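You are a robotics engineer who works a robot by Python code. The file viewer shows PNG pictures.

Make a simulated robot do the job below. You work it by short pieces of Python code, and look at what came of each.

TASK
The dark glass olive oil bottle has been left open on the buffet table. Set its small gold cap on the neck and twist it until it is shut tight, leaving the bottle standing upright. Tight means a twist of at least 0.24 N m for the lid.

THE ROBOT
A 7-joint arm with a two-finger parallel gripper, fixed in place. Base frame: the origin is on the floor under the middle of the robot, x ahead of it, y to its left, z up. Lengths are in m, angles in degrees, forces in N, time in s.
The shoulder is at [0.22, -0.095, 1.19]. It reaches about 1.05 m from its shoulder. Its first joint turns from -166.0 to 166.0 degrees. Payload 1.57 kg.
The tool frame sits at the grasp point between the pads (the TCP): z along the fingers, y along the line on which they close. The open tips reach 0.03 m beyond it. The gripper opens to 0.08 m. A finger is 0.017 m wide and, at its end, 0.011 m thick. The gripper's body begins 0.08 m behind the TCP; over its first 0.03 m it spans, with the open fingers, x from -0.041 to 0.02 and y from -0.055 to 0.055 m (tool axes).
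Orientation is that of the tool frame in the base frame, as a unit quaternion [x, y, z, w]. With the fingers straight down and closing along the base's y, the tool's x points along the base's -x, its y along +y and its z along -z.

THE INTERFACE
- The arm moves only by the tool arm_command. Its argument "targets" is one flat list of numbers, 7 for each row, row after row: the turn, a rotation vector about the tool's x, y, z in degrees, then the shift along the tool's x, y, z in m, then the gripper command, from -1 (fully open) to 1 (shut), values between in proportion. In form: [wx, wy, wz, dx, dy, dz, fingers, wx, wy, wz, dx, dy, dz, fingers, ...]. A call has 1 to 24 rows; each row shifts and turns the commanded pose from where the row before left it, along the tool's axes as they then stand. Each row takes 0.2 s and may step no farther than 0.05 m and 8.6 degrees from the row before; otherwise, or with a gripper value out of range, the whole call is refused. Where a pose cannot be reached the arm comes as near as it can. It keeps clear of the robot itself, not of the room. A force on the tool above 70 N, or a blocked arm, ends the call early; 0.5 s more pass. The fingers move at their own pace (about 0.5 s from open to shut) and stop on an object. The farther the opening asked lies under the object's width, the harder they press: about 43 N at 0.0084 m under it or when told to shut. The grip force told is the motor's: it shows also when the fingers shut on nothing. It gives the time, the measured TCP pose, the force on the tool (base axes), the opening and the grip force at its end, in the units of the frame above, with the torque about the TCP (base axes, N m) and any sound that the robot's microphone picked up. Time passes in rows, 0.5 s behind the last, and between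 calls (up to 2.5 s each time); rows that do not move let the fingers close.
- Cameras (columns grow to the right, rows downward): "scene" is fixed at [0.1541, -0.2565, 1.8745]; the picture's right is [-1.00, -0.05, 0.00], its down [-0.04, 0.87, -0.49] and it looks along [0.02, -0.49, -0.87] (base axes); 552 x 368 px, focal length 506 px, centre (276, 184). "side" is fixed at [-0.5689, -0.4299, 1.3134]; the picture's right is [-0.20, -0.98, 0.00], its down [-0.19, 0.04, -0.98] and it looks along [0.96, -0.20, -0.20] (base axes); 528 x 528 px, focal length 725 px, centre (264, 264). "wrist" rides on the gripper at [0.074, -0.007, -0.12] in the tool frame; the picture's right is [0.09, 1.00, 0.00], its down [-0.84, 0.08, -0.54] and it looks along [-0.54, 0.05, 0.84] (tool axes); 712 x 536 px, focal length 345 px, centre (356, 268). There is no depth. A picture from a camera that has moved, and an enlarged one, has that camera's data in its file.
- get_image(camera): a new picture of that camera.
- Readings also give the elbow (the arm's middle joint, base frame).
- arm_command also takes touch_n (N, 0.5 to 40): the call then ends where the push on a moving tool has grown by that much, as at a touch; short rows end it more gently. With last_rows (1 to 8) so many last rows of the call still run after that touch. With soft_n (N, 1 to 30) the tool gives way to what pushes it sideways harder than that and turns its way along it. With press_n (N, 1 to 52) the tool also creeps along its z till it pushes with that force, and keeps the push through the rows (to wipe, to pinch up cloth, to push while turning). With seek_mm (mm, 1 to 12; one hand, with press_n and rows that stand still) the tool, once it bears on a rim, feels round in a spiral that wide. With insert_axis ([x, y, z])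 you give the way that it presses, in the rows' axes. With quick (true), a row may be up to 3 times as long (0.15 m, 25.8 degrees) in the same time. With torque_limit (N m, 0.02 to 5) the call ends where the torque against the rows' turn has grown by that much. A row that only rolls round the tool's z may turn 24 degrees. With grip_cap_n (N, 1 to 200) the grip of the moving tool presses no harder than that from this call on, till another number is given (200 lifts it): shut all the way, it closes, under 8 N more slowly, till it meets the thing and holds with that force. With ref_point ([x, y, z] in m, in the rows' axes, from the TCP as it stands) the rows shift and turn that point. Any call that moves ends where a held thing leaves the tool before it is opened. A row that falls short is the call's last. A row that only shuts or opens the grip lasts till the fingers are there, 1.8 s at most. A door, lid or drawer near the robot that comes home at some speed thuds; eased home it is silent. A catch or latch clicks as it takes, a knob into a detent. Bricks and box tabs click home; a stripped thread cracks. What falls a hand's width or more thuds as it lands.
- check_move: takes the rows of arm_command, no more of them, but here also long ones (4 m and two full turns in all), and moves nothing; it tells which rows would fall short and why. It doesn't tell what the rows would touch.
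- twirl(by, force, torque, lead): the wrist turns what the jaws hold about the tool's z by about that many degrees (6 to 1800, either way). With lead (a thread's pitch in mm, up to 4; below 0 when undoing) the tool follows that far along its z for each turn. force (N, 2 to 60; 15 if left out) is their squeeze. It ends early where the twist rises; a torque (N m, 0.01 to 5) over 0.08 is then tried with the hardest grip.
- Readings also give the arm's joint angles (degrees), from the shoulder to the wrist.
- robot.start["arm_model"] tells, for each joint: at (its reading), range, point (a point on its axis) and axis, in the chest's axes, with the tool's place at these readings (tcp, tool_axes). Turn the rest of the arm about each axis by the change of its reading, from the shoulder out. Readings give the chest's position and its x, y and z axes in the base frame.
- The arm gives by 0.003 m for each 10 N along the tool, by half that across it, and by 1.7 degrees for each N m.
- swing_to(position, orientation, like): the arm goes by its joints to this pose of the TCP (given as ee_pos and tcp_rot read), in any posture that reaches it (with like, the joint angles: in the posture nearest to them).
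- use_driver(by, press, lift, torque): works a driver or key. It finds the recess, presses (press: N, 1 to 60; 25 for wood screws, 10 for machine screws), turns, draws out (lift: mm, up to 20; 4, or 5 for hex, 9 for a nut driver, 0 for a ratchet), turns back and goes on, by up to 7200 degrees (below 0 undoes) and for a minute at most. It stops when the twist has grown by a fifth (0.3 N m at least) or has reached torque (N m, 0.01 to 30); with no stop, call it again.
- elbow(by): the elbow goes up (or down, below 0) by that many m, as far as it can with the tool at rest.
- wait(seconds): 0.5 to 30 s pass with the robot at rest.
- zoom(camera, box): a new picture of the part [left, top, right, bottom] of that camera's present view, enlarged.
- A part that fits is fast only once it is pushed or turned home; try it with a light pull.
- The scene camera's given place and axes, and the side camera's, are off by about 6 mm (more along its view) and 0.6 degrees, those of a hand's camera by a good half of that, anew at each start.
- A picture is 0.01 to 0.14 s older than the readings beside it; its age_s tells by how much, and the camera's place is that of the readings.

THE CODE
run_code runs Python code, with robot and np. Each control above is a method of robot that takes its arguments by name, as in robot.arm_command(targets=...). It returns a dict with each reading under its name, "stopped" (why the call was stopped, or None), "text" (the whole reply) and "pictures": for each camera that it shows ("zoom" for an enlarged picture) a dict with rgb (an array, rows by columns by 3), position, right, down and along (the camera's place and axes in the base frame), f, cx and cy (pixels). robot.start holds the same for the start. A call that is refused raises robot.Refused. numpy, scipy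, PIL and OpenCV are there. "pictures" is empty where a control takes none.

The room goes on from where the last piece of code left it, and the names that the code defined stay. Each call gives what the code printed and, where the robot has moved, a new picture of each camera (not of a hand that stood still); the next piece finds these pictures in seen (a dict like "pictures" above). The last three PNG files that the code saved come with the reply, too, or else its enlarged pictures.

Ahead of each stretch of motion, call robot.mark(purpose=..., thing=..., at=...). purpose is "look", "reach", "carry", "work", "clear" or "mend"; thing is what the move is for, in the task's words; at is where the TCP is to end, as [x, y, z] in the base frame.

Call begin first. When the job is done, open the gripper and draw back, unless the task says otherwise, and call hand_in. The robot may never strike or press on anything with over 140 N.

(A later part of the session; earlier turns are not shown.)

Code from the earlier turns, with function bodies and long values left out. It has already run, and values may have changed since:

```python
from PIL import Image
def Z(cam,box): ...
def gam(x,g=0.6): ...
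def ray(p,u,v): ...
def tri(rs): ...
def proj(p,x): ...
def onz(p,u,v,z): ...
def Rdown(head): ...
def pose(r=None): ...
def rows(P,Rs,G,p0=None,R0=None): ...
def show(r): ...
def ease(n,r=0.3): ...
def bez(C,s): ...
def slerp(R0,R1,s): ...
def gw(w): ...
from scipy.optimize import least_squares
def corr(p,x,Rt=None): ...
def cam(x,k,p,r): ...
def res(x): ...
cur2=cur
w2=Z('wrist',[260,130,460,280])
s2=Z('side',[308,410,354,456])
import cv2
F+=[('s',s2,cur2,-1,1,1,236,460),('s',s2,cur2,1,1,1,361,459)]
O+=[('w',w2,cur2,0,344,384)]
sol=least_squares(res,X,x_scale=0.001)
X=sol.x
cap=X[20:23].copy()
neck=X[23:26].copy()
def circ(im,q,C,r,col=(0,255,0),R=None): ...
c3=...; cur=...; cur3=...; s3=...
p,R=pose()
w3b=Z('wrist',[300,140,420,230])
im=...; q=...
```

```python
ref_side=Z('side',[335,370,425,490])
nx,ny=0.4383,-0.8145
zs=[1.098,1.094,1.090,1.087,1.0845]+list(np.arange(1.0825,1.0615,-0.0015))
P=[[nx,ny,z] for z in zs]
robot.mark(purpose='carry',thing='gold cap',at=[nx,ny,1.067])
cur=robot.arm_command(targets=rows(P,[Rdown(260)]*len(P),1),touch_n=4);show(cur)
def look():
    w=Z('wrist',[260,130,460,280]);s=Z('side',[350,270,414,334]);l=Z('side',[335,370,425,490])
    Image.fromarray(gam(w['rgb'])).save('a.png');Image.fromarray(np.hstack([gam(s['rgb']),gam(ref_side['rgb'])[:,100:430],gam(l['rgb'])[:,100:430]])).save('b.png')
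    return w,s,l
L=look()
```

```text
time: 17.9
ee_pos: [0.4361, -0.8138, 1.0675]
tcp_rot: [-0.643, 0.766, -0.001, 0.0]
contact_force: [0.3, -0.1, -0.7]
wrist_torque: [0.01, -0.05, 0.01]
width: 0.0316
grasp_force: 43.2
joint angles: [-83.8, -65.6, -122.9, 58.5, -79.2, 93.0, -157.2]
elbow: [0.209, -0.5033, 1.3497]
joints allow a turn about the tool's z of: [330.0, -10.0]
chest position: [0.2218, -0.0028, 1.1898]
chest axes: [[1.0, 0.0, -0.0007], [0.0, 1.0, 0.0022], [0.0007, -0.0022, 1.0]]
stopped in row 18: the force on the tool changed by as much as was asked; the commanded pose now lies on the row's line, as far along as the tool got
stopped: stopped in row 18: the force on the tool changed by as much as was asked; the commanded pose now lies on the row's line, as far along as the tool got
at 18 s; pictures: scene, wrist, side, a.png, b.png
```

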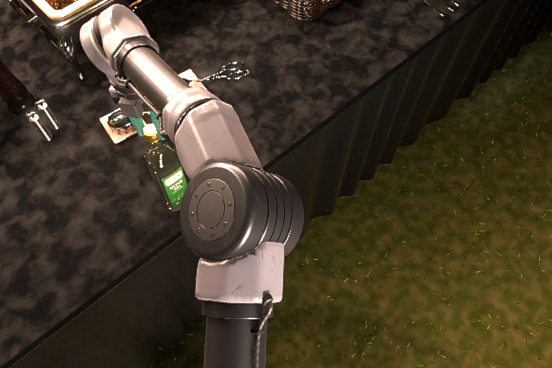

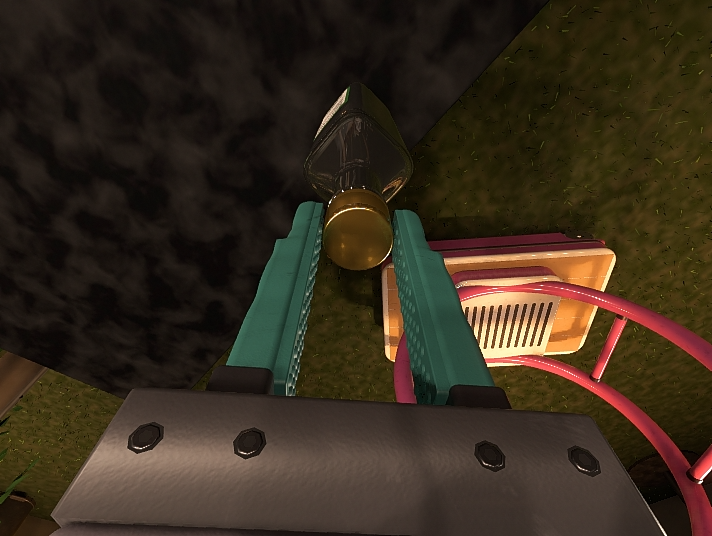

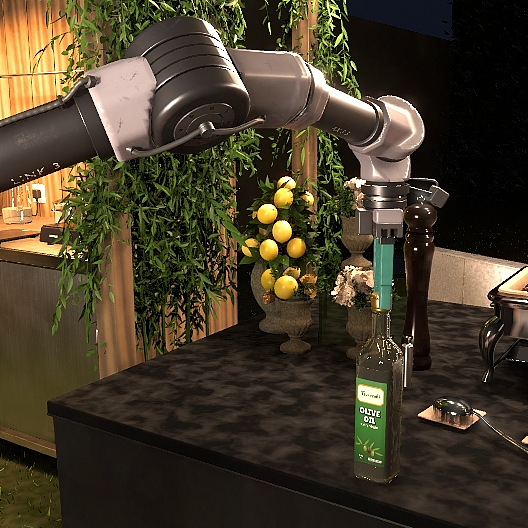

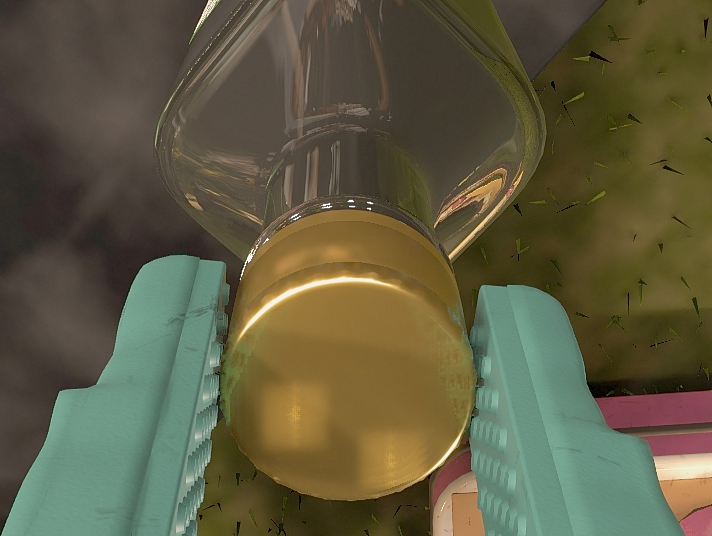

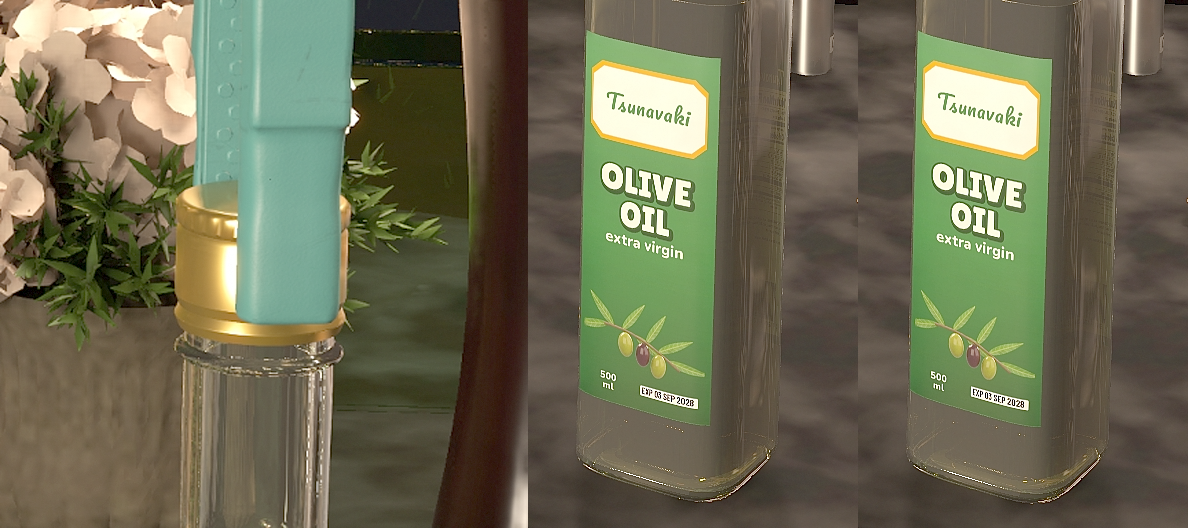

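```python
c4=Z('scene',[115,100,190,150])
Image.fromarray(np.hstack([gam(c3['rgb'])[150:368,170:410],gam(c4['rgb'])[150:368,170:410]])).resize((1440,654),Image.LANCZOS).save('c.png')
ang=[8,14]+[20]*10+[14,10]+[7.5]*10
t=[]
for A in ang:t+=[0,0,A,0,0,0,1]
print(sum(ang),robot.check_move(targets=t)['text'])
```

```text
321.0 every row is in reach
at 18 s; pictures: scene, wrist, side, c.png
```

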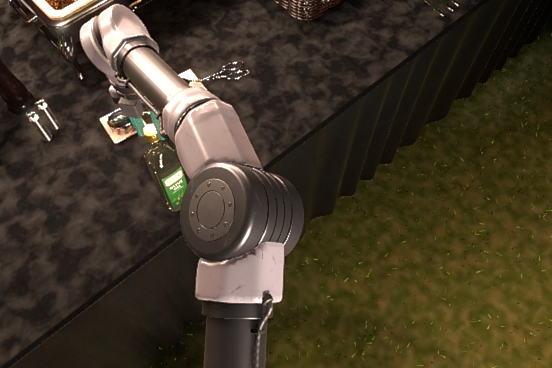

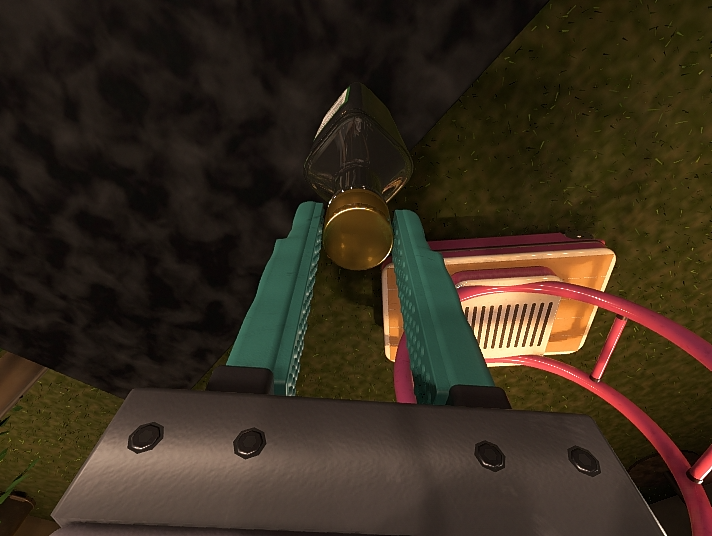

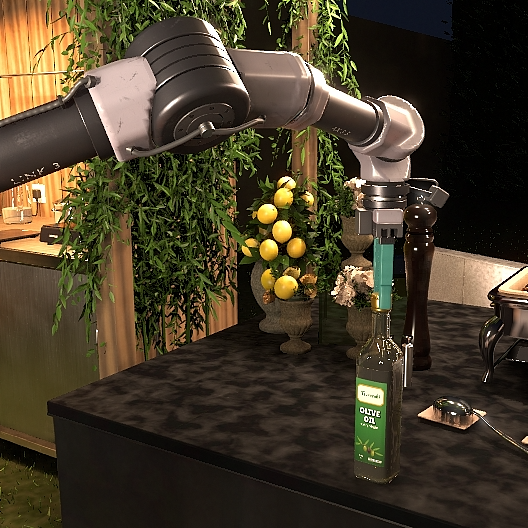

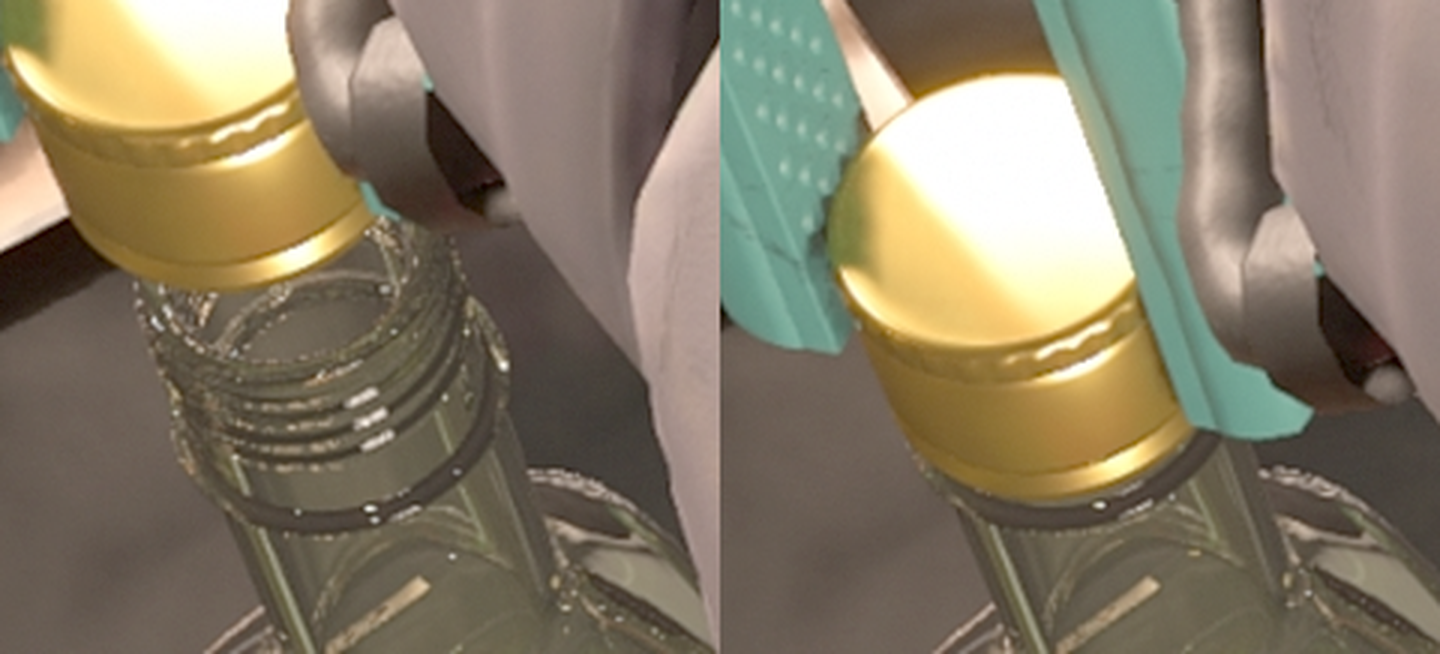

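```python
p,R=pose();dl=R.inv().apply([0.0011,0.0004,0])
ang=[0,6,14]+[21]*9+[18,14,10]+[7.5]*9
t=[]
for i,A in enumerate(ang):t+=[0,0,A]+([float(dl[0]),float(dl[1]),0] if i==0 else [0,0,0])+[1]
print(sum(ang),len(ang))
robot.mark(purpose='work',thing='gold cap',at=[0.4372,-0.8134,1.064])
cur=robot.arm_command(targets=t,press_n=16,torque_limit=0.32);show(cur)
def head():
    x=pose()[1].apply([1,0,0]);return np.degrees(np.arctan2(x[1],x[0]))
print('turned',(260-head())%360)
L=look()
```

```text
318.5 24
time: 24.8
ee_pos: [0.4392, -0.8144, 1.0639]
tcp_rot: [0.874, -0.485, 0.001, -0.001]
contact_force: [-1.0, 1.6, 17.4]
wrist_torque: [0.14, -0.04, 0.27]
width: 0.0316
grasp_force: 43.2
joint angles: [-90.6, -59.8, -142.6, 58.0, -58.0, 84.8, 157.0]
elbow: [0.2498, -0.4852, 1.3801]
joints allow a turn about the tool's z of: [10.0, -330.0]
chest position: [0.22, -0.0012, 1.1897]
chest axes: [[1.0, 0.0, -0.0005], [0.0, 1.0, 0.0012], [0.0005, -0.0012, 1.0]]
stopped: None
turned 318.05359327144225
at 25 s; pictures: scene, wrist, side, a.png, b.png
```

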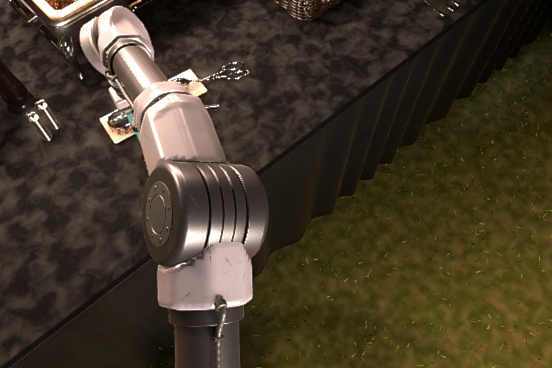

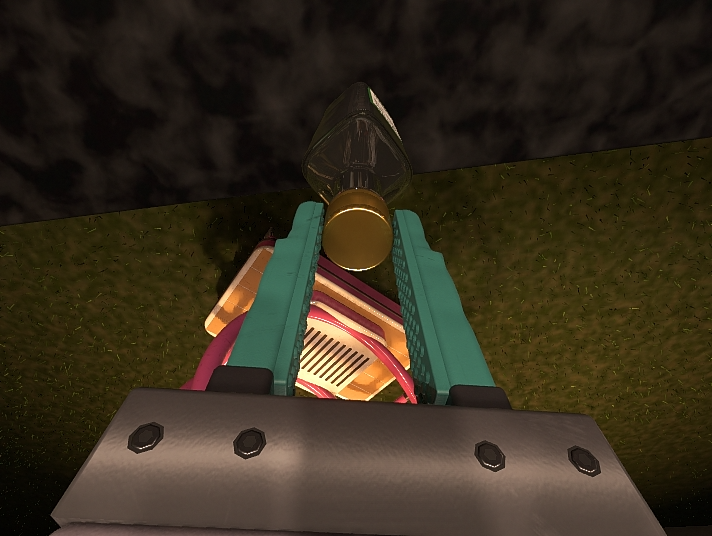

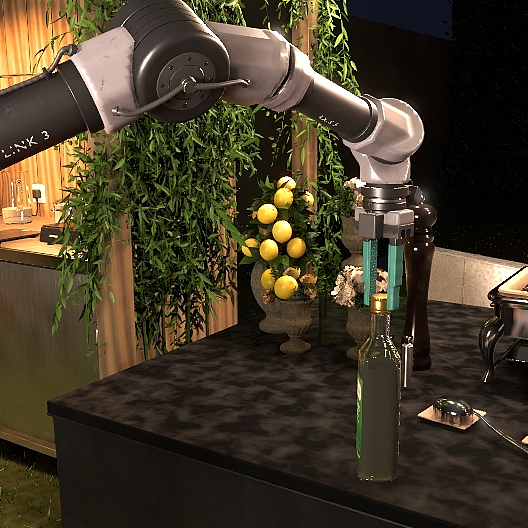

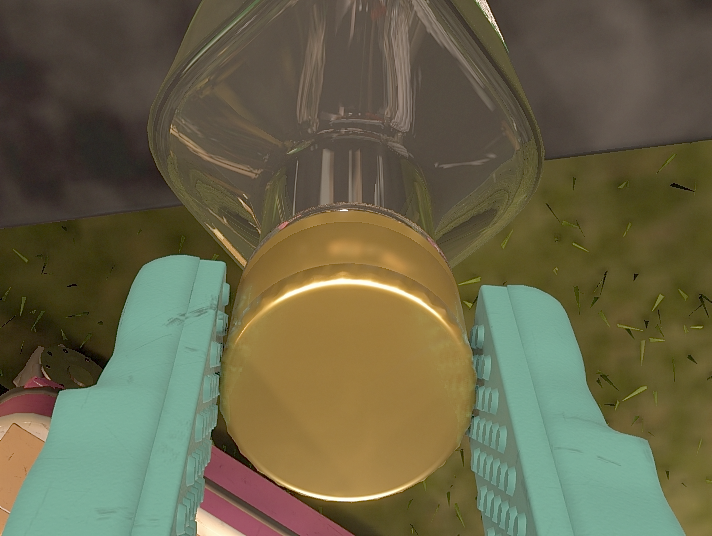

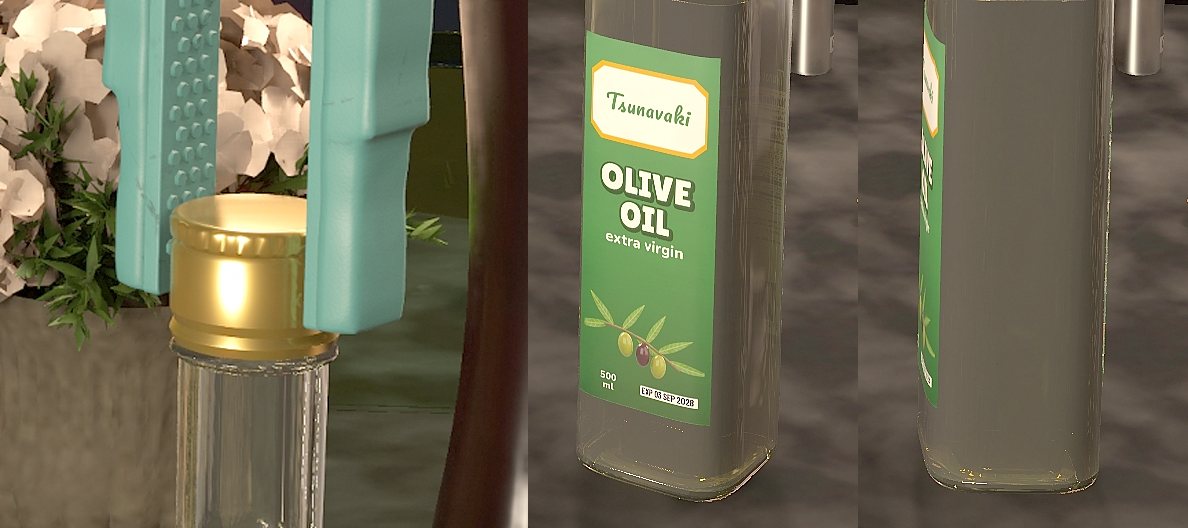

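```python
wA=Z('wrist',[280,70,440,190]);curA=cur
ang=[0,0,0,0,1.5,2,2,2,2,2,1]
t=[]
for A in ang:t+=[0,0,A,0,0,0,1]
print(robot.check_move(targets=t)['text'])
robot.mark(purpose='work',thing='gold cap',at=cur['ee_pos'])
cur=robot.arm_command(targets=t,press_n=32,torque_limit=0.16);show(cur)
print('turned',(260-head())%360)
ref_side0=ref_side;ref_side=L[2]
L=look();wB=Z('wrist',[280,70,440,190])
Image.fromarray(np.hstack([gam(wA['rgb']),gam(wB['rgb'])])).save('c.png')
```

```text
every row is in reach
time: 27.2
ee_pos: [0.44, -0.8159, 1.0646]
tcp_rot: [0.852, -0.524, 0.002, 0.003]
contact_force: [-0.8, 0.0, 5.4]
wrist_torque: [-0.03, 0.04, 0.01]
width: 0.0316
grasp_force: 42.5
joint angles: [-90.7, -59.4, -143.0, 58.7, -57.5, 83.8, 162.7]
elbow: [0.248, -0.4839, 1.3842]
joints allow a turn about the tool's z of: [10.0, -330.0]
chest position: [0.2205, -0.0017, 1.1904]
chest axes: [[1.0, -0.0001, -0.0006], [0.0001, 1.0, 0.0019], [0.0006, -0.0019, 1.0]]
stopped in row 8: the torque grew by the amount asked; the commanded pose is now the measured one
stopped: stopped in row 8: the torque grew by the amount asked; the commanded pose is now the measured one
turned 323.1844175580288
at 27 s; pictures: scene, wrist, side, a.png, b.png, c.png
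```

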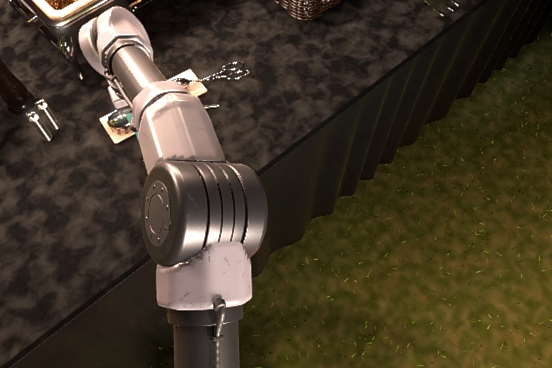

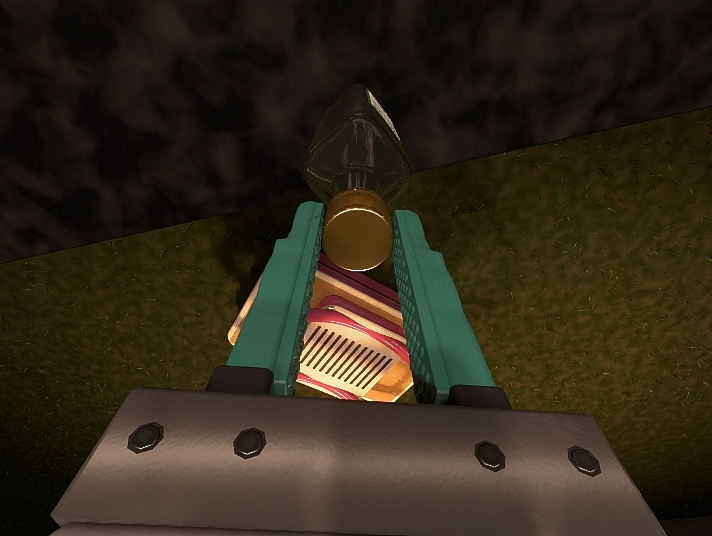

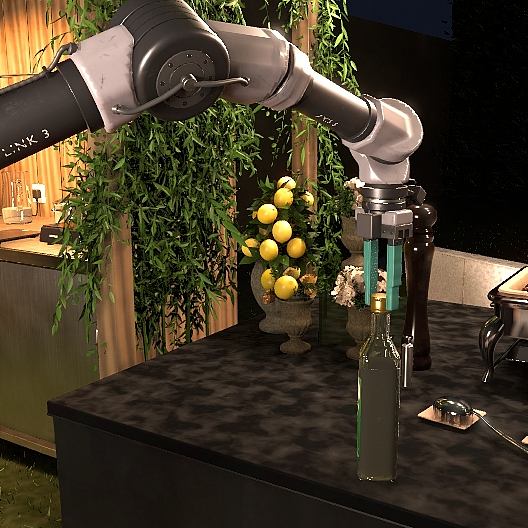

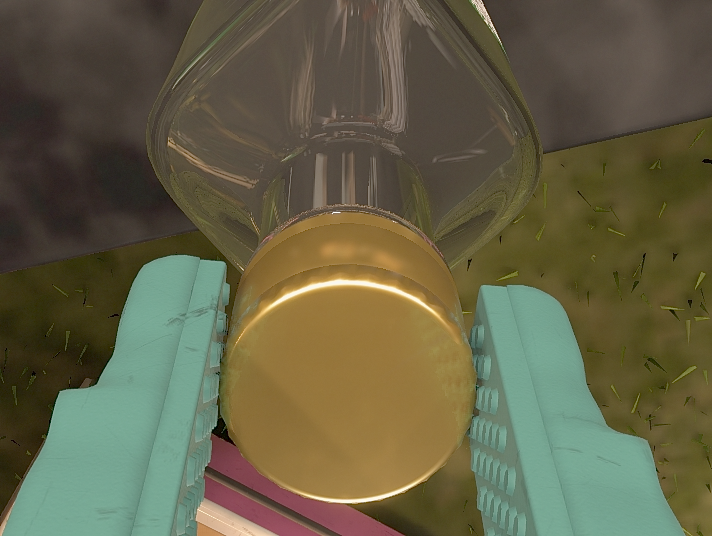

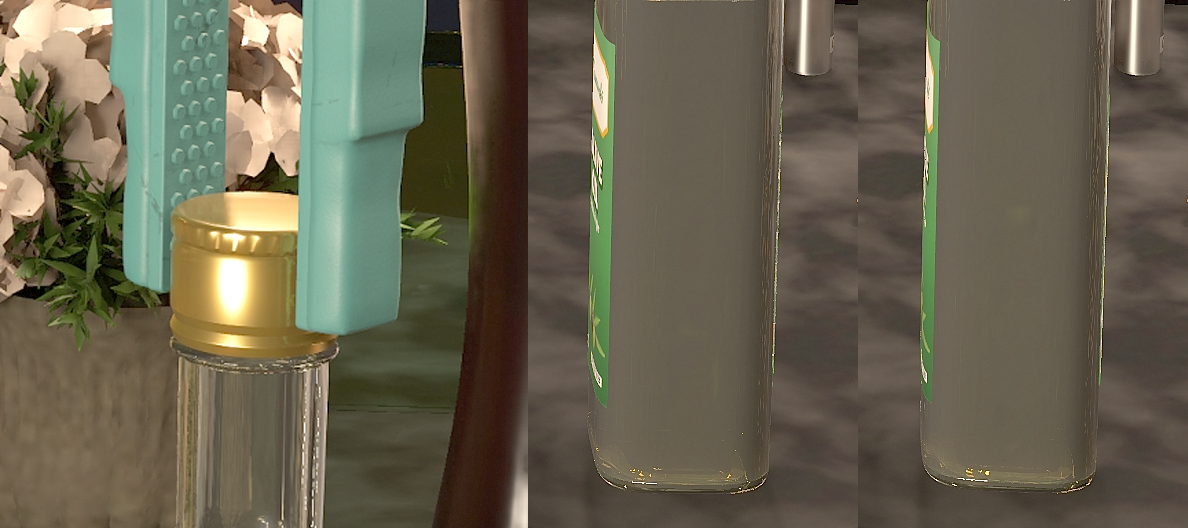

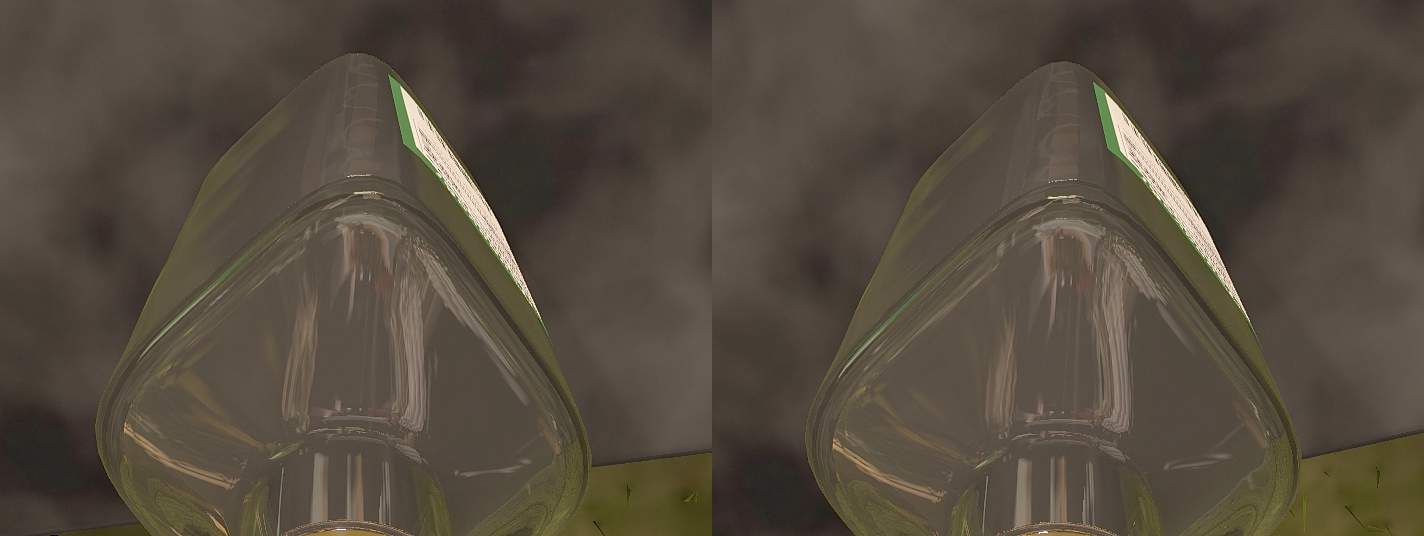

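```python
t=[0,0,0,0,0,-0.0026,1]
for A in [-2,-7,-12,-14,-14,-10,-4]:t+=[0,0,A,0,0,0,1]
robot.mark(purpose='mend',thing='olive oil bottle',at=[0.44,-0.816,1.065])
cur=robot.arm_command(targets=t,torque_limit=0.16);show(cur)
print('turned',(260-head())%360)
ref_side=ref_side0
L=look();wC=Z('wrist',[280,70,440,190])
Image.fromarray(np.hstack([gam(wB['rgb']),gam(wC['rgb'])])).save('c.png')
```

```text
time: 29.4
ee_pos: [0.4389, -0.8135, 1.0636]
tcp_rot: [1.0, 0.0, 0.003, 0.003]
contact_force: [0.2, 0.1, -7.8]
wrist_torque: [0.01, 0.04, 0.02]
width: 0.0316
grasp_force: 42.4
joint angles: [-84.2, -65.0, -124.7, 59.0, -76.9, 91.2, 103.4]
elbow: [0.2151, -0.499, 1.3524]
joints allow a turn about the tool's z of: [70.0, -270.0]
chest position: [0.2211, -0.003, 1.1893]
chest axes: [[1.0, 0.0, -0.0008], [0.0, 1.0, 0.0026], [0.0008, -0.0026, 1.0]]
stopped: None
turned 259.99896867596885
at 29 s; pictures: scene, wrist, side, a.png, b.png, c.png
```

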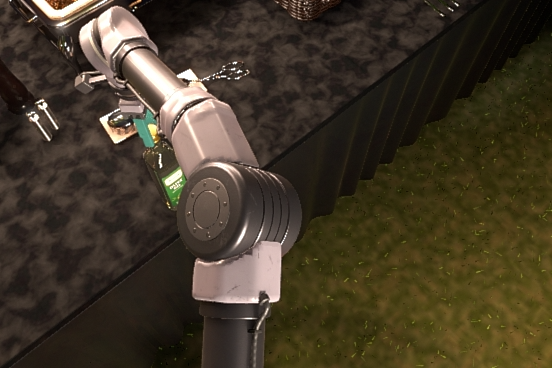

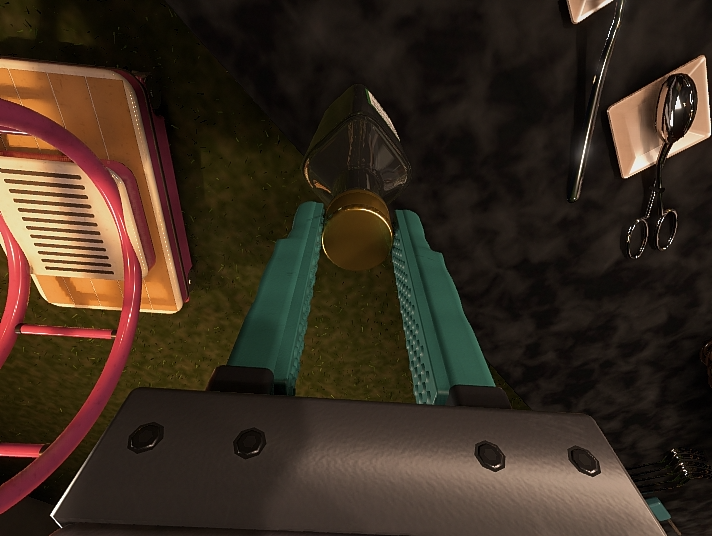

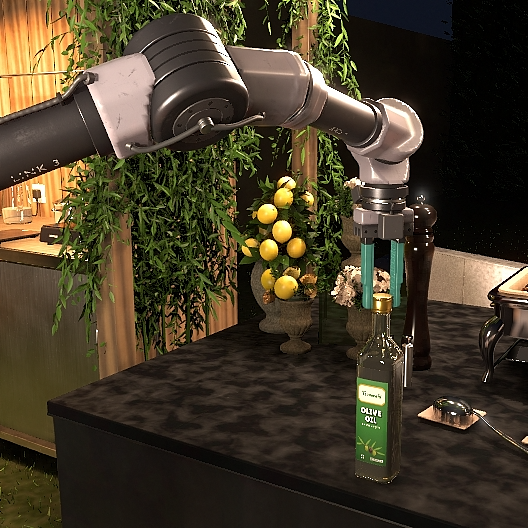

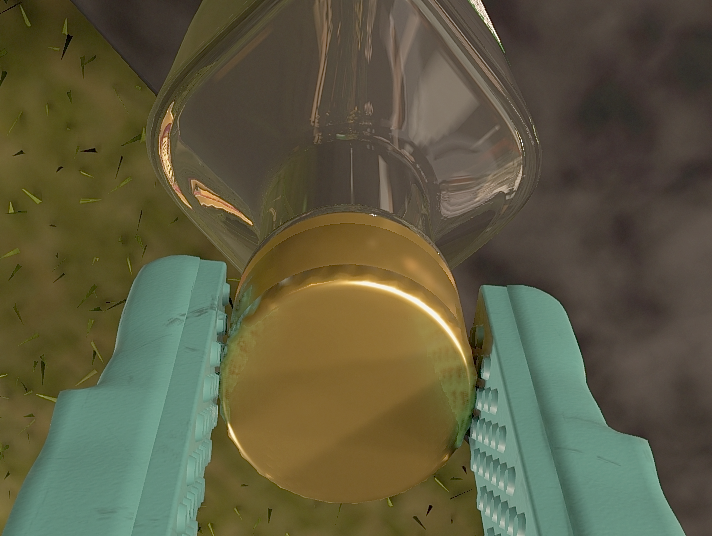

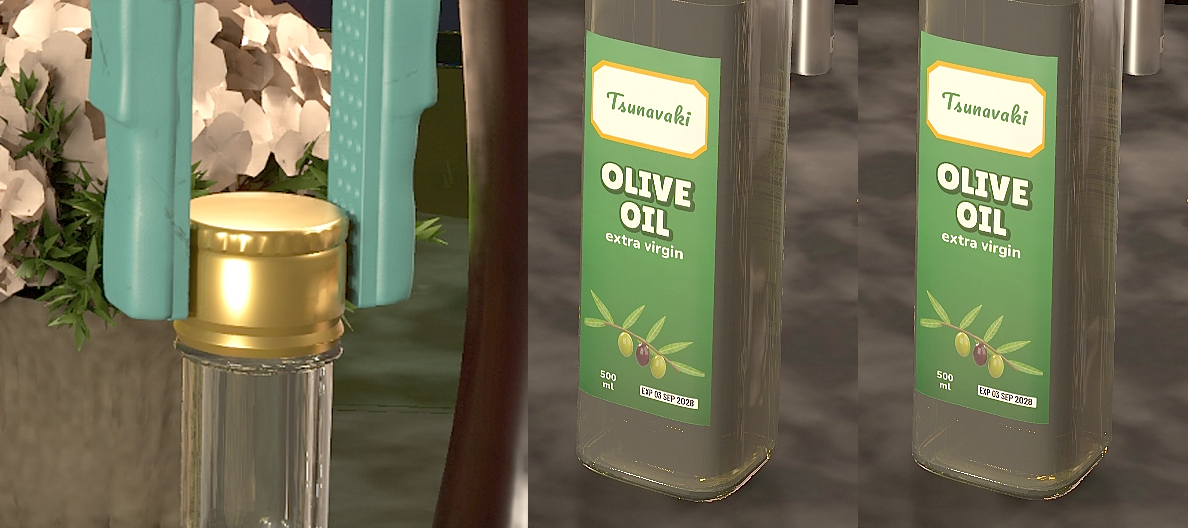

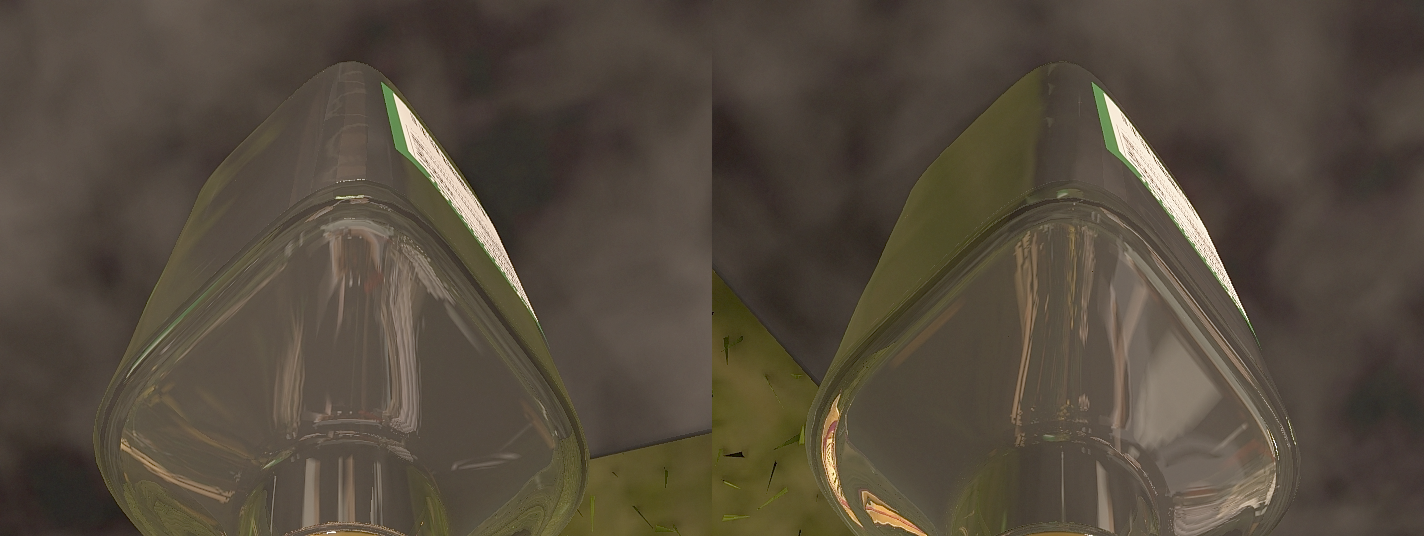

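```python
ang=[0]*5+[1]+[1.5]*7
t=[]
for A in ang:t+=[0,0,A,0,0,0,1]
robot.mark(purpose='work',thing='gold cap',at=cur['ee_pos'])
cur=robot.arm_command(targets=t,press_n=30,torque_limit=0.36);show(cur)
print('turned',(260-head())%360)
L=look();wD=Z('wrist',[280,70,440,190])
Image.fromarray(np.hstack([gam(wC['rgb']),gam(wD['rgb'])])).save('c.png')
```

```text
time: 31.9
ee_pos: [0.4394, -0.8159, 1.063]
tcp_rot: [1.0, -0.021, 0.004, 0.004]
contact_force: [-1.3, 0.7, 1.8]
wrist_torque: [0.04, 0.01, -0.02]
width: 0.0316
grasp_force: 43.0
joint angles: [-84.5, -65.2, -125.0, 58.4, -76.8, 91.2, 105.6]
elbow: [0.2163, -0.5022, 1.3524]
joints allow a turn about the tool's z of: [70.0, -270.0]
chest position: [0.221, -0.0025, 1.1894]
chest axes: [[1.0, -0.0001, -0.0006], [0.0001, 1.0, 0.0021], [0.0006, -0.0021, 1.0]]
stopped in row 8: the torque grew by the amount asked; the commanded pose is now the measured one
stopped: stopped in row 8: the torque grew by the amount asked; the commanded pose is now the measured one
turned 262.40423804546776
at 32 s; pictures: scene, wrist, side, a.png, b.png, c.png
```

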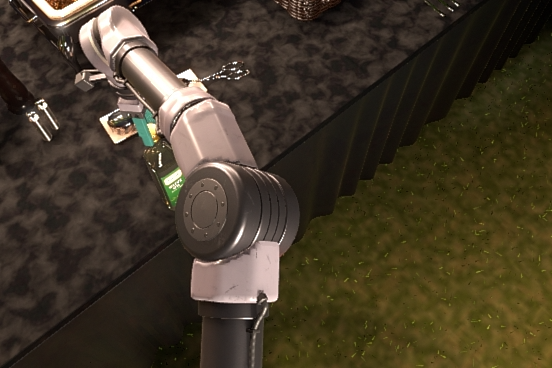

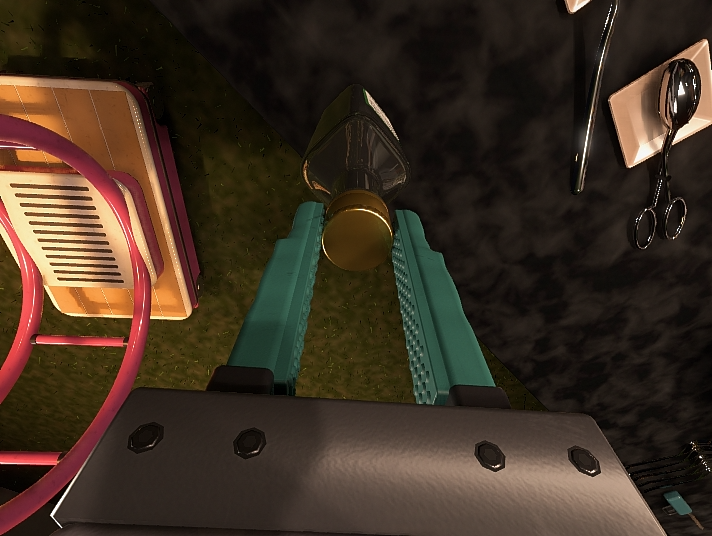

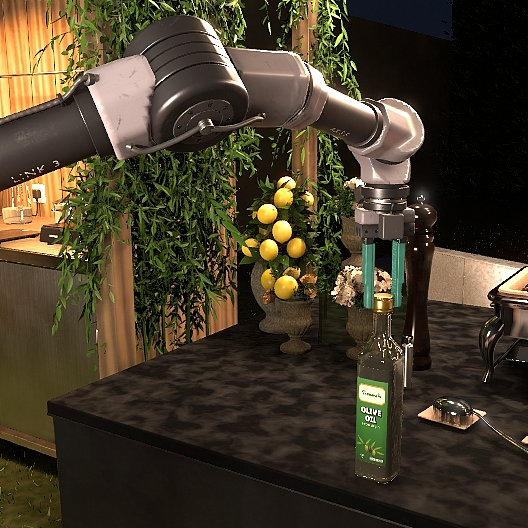

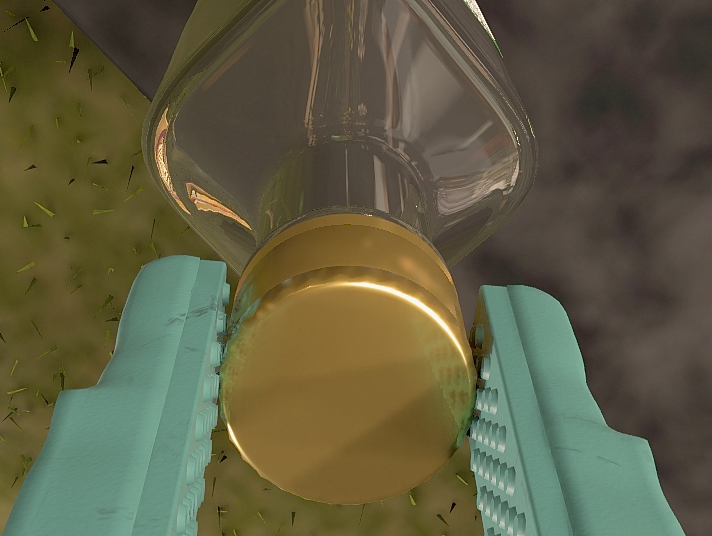

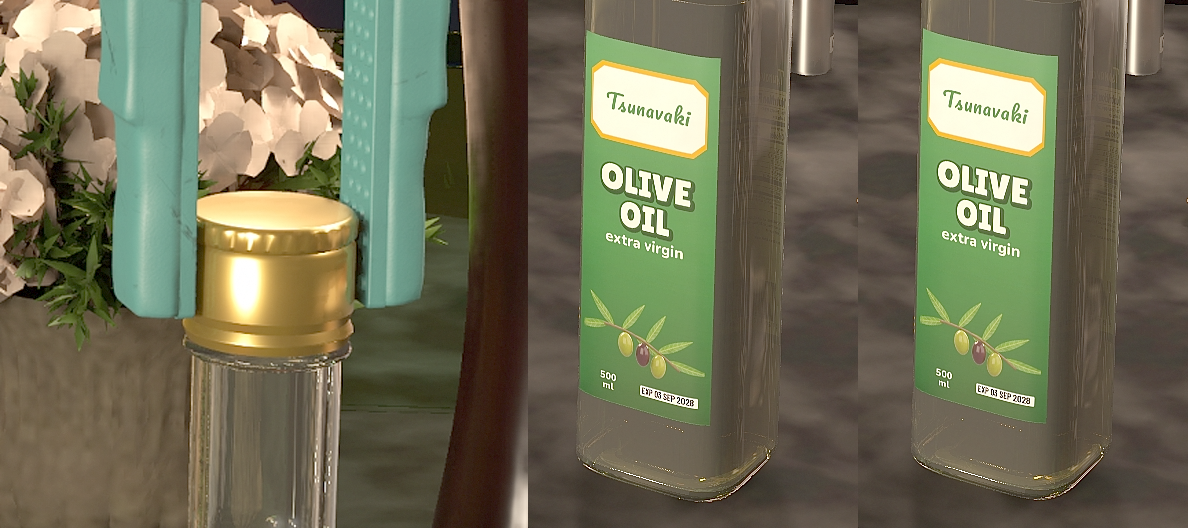

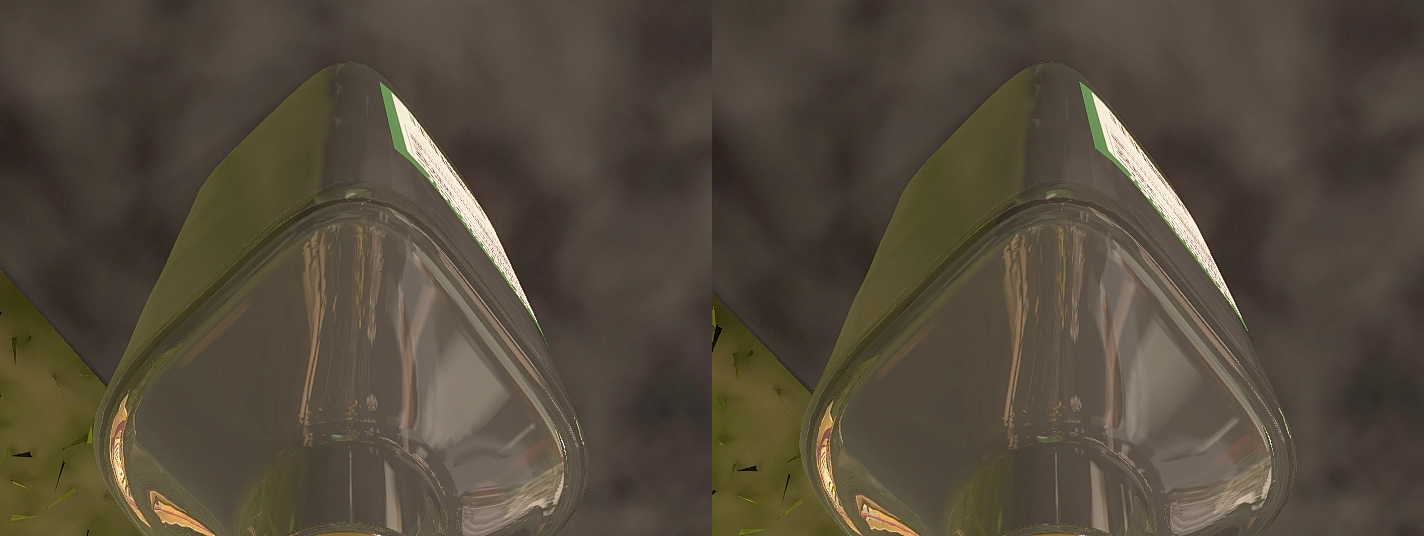

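```python
p0,R0=pose();goal=p0+[-0.015,0.05,0.14];s=ease(7,0.4)
P=[p0]*4+list(bez([p0,p0+[0,0,0.07],p0+[0,0,0.11],goal],s))
t=rows(P,[R0]*len(P),-1);print(robot.check_move(targets=t)['text'])
robot.mark(purpose='clear',thing='olive oil bottle',at=goal.tolist())
cur=robot.arm_command(targets=t);show(cur)
f1=Z('side',[350,270,414,334]);f2=Z('side',[290,280,450,500])
Image.fromarray(np.hstack([gam(f1['rgb']),gam(f2['rgb'])])).save('a.png')
```

```text
every row is in reach
time: 35.7
ee_pos: [0.4246, -0.7651, 1.2031]
tcp_rot: [1.0, -0.021, 0.004, 0.007]
contact_force: [0.1, 0.0, 0.2]
wrist_torque: [0.03, 0.0, 0.0]
width: 0.0794
grasp_force: 0.0
joint angles: [-79.8, -51.7, -121.4, 65.0, -73.3, 99.6, 102.6]
elbow: [0.1913, -0.449, 1.4408]
joints allow a turn about the tool's z of: [70.0, -270.0]
chest position: [0.2206, -0.0026, 1.1892]
chest axes: [[1.0, 0.0, -0.0007], [0.0, 1.0, 0.002], [0.0007, -0.002, 1.0]]
stopped: None
at 36 s; pictures: scene, wrist, side, a.png
```

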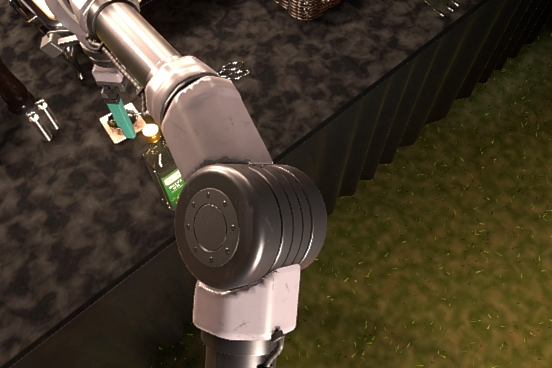

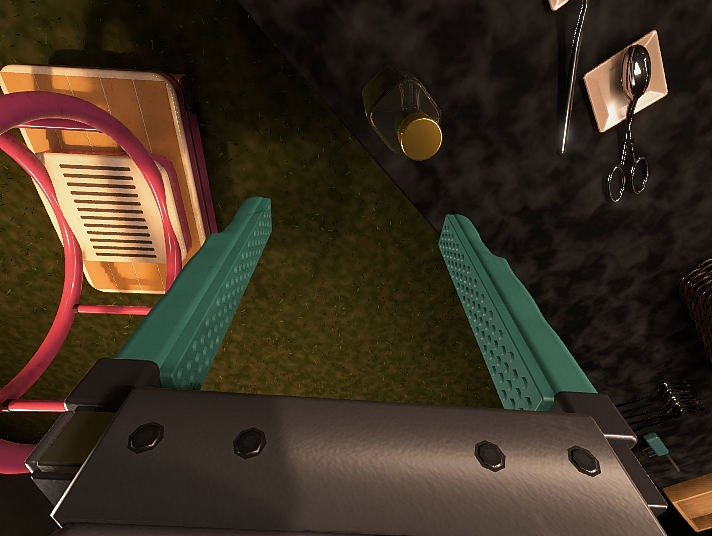

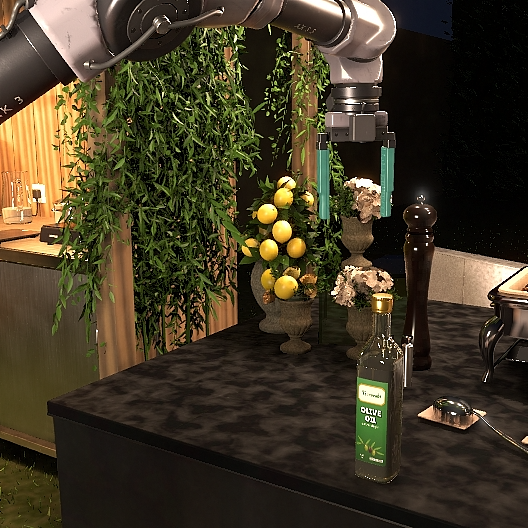

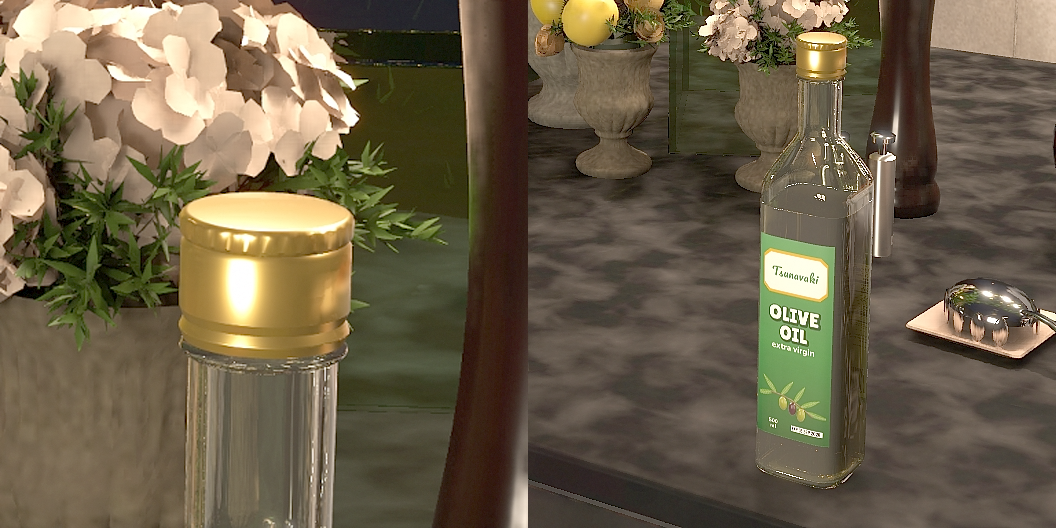

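Request:
hand_in()

```text
Handed in.
```

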